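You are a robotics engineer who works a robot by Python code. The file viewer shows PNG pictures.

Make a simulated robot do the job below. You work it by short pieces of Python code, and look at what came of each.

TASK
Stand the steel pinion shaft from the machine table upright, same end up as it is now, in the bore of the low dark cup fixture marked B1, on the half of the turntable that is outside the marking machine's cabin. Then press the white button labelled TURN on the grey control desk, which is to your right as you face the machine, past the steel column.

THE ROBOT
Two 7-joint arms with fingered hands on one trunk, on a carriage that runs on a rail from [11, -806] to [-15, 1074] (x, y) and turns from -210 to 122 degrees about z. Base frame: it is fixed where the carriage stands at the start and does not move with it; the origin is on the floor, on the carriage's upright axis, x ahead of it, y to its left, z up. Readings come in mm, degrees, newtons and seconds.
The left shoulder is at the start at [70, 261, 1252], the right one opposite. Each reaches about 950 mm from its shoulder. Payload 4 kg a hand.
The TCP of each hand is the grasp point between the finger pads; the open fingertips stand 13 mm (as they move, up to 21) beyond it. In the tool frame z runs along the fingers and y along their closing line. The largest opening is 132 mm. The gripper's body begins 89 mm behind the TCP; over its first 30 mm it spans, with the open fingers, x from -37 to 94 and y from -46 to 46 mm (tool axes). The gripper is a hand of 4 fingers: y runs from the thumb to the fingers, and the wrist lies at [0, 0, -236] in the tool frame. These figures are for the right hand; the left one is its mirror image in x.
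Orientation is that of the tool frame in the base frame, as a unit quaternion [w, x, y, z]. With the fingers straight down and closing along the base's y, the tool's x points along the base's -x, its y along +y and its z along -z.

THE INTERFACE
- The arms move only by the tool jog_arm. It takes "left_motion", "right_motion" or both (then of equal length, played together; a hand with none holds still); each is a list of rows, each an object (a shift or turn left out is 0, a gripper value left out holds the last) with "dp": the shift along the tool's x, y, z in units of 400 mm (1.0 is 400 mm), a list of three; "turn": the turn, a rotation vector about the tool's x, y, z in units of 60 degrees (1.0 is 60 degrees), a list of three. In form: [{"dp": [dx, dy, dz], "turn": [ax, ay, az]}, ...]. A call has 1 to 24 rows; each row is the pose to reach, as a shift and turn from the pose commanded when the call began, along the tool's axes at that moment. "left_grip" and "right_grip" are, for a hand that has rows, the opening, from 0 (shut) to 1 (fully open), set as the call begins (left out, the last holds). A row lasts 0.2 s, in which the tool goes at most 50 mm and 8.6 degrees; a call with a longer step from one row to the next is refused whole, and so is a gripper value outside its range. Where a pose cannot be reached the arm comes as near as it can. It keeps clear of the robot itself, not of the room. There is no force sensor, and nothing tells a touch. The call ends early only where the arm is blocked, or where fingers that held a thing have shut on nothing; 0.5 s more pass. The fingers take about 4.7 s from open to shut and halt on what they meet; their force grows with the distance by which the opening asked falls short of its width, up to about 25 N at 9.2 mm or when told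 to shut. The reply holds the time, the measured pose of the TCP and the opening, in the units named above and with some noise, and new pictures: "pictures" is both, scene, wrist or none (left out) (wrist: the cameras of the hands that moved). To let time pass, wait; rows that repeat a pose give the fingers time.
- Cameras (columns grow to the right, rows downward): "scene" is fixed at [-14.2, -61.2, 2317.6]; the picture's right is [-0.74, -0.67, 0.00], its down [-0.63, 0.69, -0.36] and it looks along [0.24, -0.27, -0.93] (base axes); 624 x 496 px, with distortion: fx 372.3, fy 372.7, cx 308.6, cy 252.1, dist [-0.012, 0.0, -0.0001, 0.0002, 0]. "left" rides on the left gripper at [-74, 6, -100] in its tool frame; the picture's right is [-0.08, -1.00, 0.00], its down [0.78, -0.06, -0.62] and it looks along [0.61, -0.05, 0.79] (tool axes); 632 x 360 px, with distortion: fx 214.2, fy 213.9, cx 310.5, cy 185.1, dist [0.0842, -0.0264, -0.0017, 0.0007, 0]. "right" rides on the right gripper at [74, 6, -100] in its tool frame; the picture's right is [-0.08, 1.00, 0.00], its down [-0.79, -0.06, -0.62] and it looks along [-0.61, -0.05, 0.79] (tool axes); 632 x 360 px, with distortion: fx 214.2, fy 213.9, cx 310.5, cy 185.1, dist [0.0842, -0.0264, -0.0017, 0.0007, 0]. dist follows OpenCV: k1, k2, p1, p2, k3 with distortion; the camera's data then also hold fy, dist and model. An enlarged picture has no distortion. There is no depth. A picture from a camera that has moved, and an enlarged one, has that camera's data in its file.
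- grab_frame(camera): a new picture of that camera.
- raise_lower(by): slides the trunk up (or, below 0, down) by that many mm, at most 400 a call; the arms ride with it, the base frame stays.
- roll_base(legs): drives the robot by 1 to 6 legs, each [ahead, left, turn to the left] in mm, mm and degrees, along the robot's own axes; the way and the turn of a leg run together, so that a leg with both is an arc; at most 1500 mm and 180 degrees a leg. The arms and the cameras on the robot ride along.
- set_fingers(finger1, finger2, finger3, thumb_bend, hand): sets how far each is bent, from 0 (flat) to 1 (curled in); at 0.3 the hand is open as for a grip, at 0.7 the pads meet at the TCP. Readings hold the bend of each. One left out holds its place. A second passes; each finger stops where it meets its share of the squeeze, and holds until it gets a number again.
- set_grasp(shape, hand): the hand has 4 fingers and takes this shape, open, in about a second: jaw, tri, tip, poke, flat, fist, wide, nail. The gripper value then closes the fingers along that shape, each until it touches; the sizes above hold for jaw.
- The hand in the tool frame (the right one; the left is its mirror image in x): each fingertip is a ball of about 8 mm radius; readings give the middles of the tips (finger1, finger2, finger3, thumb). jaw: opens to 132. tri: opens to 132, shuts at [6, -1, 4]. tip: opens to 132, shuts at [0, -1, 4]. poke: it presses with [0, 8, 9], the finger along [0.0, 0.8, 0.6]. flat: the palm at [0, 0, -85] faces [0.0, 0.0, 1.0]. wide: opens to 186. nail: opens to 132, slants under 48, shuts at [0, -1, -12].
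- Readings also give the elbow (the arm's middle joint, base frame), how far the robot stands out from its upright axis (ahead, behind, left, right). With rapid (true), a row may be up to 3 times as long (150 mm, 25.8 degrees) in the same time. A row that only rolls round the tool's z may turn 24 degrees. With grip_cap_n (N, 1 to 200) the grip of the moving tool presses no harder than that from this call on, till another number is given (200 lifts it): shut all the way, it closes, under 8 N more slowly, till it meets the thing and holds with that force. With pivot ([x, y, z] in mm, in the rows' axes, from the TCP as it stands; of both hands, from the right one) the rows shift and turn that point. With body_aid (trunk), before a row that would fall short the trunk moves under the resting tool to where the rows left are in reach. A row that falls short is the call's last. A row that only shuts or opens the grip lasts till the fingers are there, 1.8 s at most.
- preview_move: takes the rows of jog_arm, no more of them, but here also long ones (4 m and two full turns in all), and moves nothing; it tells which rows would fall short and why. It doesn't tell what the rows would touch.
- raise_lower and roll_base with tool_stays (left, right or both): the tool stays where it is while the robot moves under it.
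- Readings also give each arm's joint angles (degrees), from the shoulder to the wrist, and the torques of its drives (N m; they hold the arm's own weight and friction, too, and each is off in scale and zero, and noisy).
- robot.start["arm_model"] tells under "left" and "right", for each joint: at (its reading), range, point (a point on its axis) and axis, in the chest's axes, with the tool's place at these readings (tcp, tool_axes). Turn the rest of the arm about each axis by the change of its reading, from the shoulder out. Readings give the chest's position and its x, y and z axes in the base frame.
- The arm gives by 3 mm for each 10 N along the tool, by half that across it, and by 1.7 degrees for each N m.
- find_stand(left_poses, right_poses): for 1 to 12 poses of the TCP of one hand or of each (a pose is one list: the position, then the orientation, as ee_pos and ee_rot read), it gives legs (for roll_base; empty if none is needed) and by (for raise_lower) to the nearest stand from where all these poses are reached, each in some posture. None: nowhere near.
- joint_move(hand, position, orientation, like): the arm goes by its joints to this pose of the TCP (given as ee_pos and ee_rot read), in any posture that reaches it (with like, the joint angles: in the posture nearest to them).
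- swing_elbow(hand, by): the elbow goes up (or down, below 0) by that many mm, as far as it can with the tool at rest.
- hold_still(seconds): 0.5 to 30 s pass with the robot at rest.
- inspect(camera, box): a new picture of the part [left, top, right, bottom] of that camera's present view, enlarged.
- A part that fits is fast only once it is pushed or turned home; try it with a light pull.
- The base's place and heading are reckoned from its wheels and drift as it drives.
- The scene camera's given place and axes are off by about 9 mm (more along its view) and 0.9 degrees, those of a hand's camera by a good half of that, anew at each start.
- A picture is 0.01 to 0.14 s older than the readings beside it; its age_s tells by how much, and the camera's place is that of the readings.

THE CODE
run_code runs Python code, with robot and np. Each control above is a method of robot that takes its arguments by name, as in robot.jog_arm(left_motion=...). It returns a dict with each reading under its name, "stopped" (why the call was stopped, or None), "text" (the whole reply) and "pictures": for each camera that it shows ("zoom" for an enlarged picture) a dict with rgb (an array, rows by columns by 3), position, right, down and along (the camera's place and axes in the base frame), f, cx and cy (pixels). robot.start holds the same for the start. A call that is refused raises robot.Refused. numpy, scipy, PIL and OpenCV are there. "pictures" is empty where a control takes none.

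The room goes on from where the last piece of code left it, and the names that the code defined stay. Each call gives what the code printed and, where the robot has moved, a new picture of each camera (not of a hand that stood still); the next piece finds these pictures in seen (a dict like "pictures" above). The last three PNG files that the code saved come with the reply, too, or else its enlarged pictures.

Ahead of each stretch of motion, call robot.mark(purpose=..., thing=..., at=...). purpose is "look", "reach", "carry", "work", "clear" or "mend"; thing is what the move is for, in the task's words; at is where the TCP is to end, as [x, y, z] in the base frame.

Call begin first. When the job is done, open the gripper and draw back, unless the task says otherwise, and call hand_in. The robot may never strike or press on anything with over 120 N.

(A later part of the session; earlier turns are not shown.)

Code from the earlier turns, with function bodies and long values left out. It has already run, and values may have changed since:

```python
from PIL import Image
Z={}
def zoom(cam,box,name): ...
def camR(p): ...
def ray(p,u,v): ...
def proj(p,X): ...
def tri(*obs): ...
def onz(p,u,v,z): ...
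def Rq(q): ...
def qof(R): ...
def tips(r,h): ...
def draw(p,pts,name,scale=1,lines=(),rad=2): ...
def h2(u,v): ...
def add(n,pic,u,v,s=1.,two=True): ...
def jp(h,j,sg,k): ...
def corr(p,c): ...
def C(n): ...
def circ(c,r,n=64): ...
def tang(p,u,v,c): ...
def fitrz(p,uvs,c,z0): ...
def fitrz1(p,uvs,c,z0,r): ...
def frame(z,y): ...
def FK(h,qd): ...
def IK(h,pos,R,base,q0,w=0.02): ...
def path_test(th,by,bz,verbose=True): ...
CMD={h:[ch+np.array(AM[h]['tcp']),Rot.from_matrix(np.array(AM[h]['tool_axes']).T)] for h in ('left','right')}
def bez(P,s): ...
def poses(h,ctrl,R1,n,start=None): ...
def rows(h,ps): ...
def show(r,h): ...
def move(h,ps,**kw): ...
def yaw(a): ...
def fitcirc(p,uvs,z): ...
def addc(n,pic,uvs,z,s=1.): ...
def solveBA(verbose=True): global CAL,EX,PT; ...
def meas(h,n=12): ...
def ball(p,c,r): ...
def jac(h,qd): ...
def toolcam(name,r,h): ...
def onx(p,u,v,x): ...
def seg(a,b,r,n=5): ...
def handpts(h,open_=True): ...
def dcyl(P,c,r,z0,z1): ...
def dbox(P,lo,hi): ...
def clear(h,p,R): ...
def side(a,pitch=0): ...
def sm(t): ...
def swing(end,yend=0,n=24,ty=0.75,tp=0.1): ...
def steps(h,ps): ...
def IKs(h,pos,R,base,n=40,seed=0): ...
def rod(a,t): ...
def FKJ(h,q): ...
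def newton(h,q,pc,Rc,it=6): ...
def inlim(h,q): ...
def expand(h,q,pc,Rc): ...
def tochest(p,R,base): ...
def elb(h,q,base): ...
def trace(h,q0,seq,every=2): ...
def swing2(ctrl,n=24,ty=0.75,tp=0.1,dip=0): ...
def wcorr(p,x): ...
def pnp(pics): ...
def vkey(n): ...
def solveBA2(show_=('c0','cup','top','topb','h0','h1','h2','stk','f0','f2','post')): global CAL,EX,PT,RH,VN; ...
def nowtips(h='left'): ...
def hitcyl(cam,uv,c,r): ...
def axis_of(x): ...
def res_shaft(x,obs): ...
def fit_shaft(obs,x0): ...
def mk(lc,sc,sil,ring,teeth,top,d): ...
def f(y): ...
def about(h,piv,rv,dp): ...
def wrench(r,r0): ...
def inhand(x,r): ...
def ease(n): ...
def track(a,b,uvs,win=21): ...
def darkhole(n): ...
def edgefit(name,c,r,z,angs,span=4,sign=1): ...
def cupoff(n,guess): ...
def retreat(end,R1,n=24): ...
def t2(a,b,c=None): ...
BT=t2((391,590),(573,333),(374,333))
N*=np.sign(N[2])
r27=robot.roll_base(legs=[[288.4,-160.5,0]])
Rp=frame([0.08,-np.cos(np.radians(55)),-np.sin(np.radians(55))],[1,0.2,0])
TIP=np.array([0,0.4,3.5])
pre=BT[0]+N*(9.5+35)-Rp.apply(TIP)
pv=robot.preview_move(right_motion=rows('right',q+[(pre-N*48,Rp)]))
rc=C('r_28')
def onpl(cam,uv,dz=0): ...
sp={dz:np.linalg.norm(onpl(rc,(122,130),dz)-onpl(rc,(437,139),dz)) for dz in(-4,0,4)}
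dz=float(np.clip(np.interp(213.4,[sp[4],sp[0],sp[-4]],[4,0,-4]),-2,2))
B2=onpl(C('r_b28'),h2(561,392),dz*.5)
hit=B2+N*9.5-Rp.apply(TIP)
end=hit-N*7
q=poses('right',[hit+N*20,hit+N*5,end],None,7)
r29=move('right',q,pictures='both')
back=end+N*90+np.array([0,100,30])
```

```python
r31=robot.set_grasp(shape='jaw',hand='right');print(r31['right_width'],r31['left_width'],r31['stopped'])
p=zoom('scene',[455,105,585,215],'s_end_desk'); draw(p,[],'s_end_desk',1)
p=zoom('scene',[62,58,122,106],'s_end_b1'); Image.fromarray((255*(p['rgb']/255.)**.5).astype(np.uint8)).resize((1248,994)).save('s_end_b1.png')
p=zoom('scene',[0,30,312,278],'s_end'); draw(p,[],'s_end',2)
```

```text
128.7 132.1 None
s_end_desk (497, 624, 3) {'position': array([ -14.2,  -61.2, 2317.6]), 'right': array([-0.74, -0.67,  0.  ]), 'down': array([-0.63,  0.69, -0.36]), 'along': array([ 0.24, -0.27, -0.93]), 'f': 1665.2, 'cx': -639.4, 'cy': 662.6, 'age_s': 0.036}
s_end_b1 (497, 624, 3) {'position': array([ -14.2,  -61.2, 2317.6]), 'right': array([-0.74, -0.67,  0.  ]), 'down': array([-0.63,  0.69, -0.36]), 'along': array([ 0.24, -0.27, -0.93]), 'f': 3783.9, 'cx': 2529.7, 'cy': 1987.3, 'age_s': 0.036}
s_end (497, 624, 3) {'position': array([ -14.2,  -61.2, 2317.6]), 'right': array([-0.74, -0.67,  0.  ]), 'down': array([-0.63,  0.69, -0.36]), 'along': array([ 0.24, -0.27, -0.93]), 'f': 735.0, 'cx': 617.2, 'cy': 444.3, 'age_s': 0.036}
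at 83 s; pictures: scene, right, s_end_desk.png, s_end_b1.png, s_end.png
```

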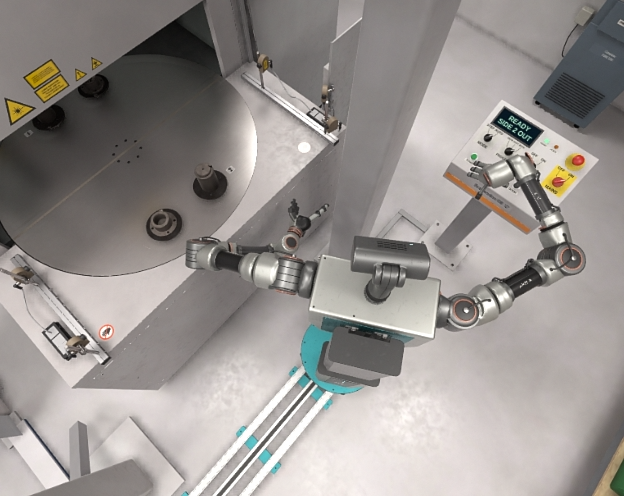

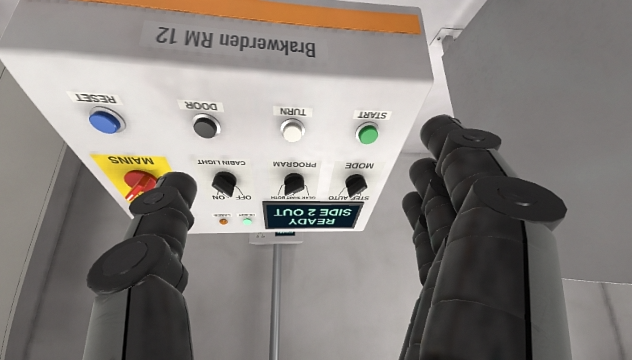

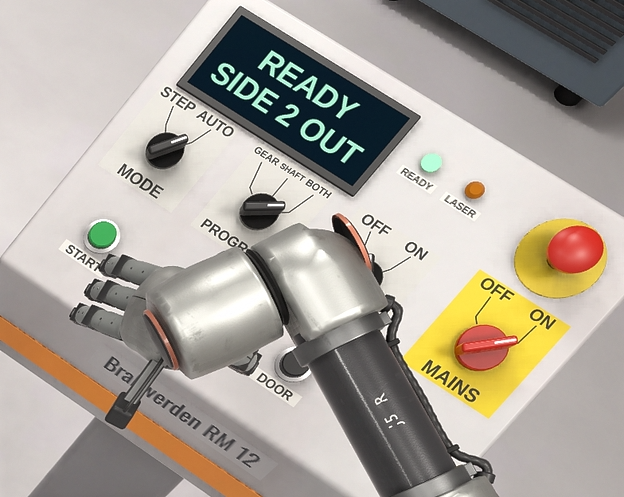

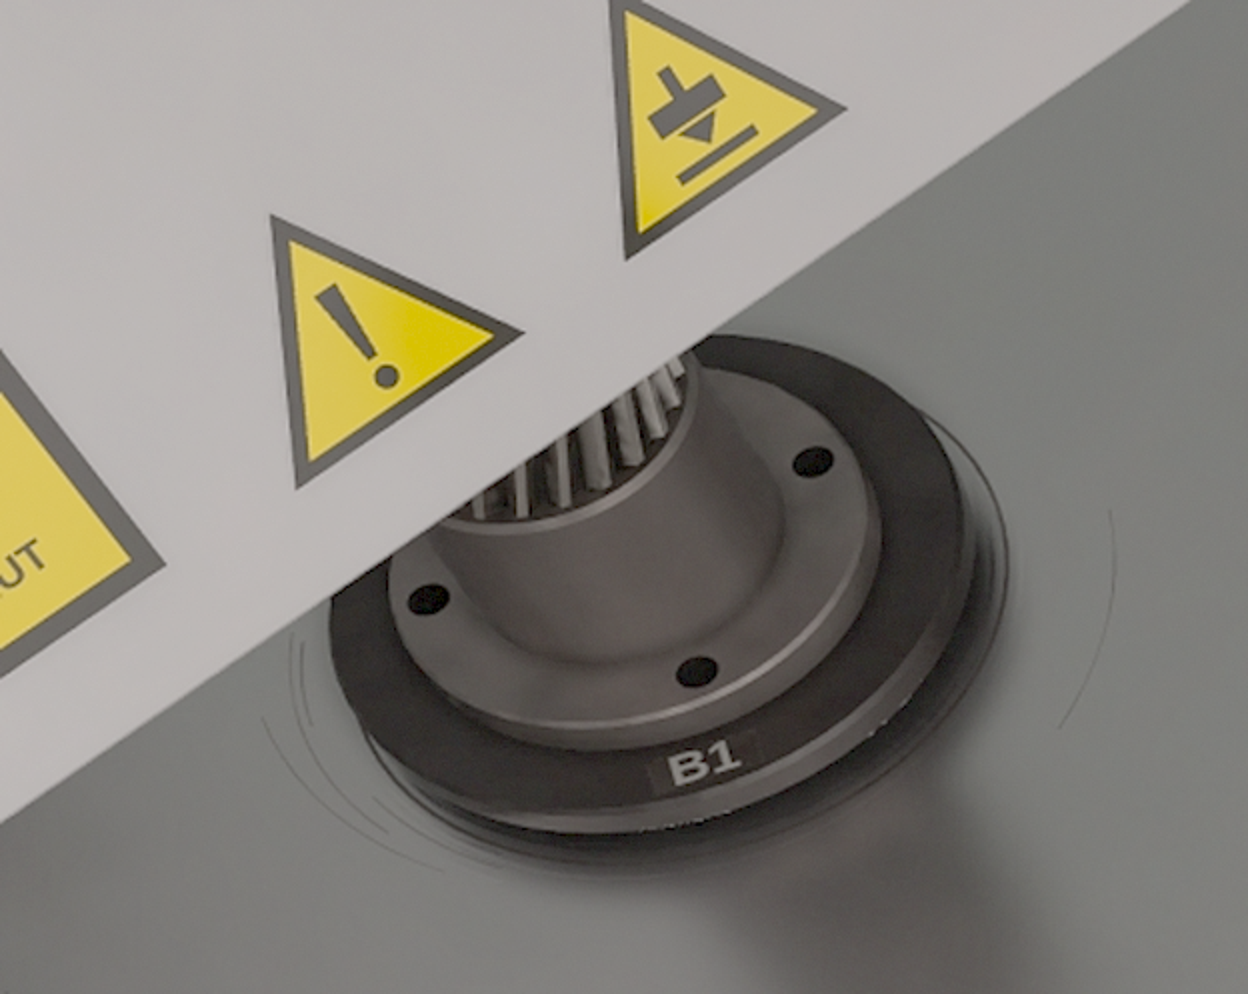

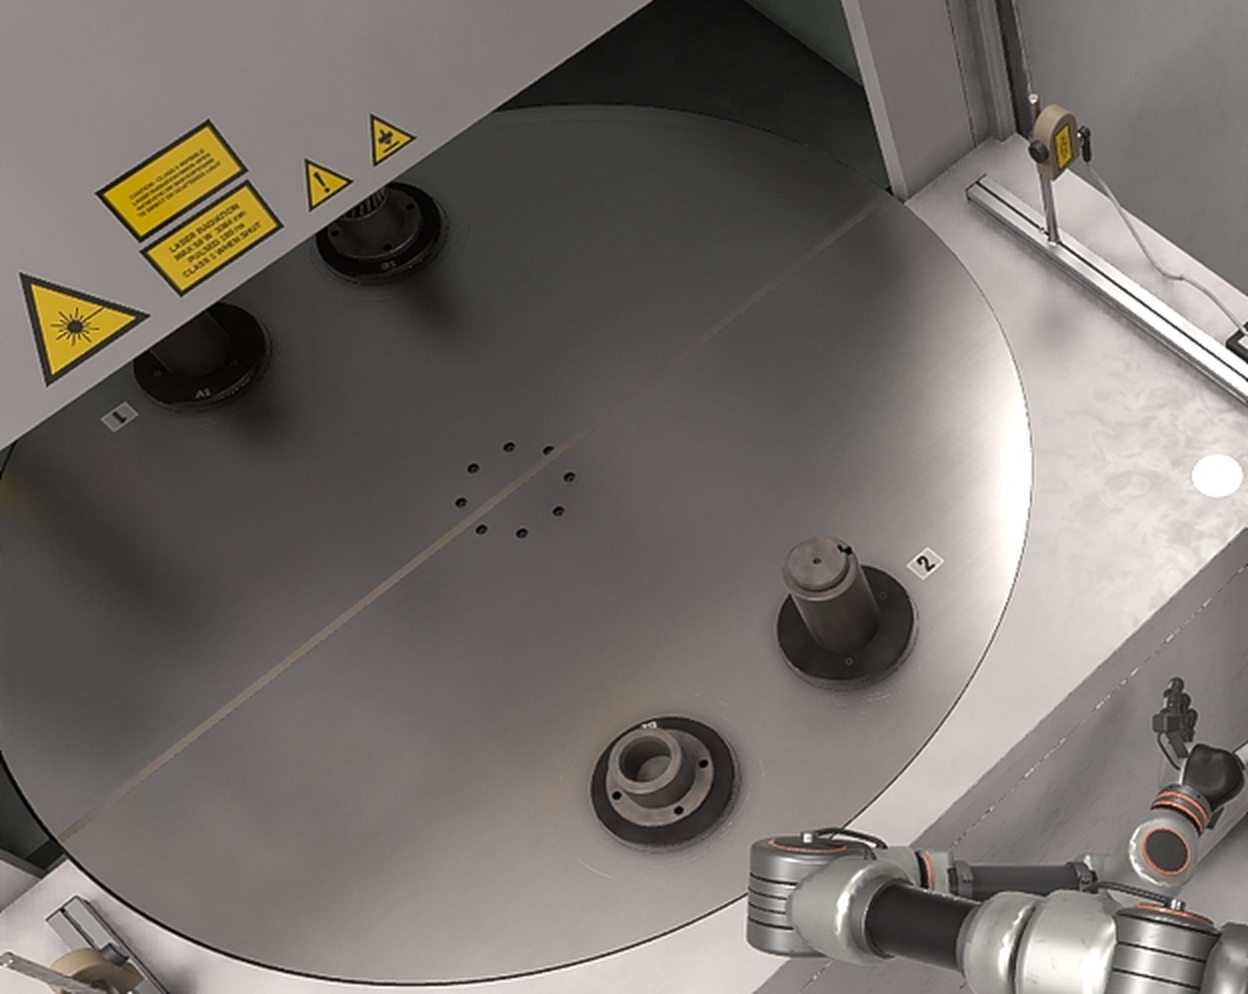

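Request:
hand_in()

```text
Handed in.
```

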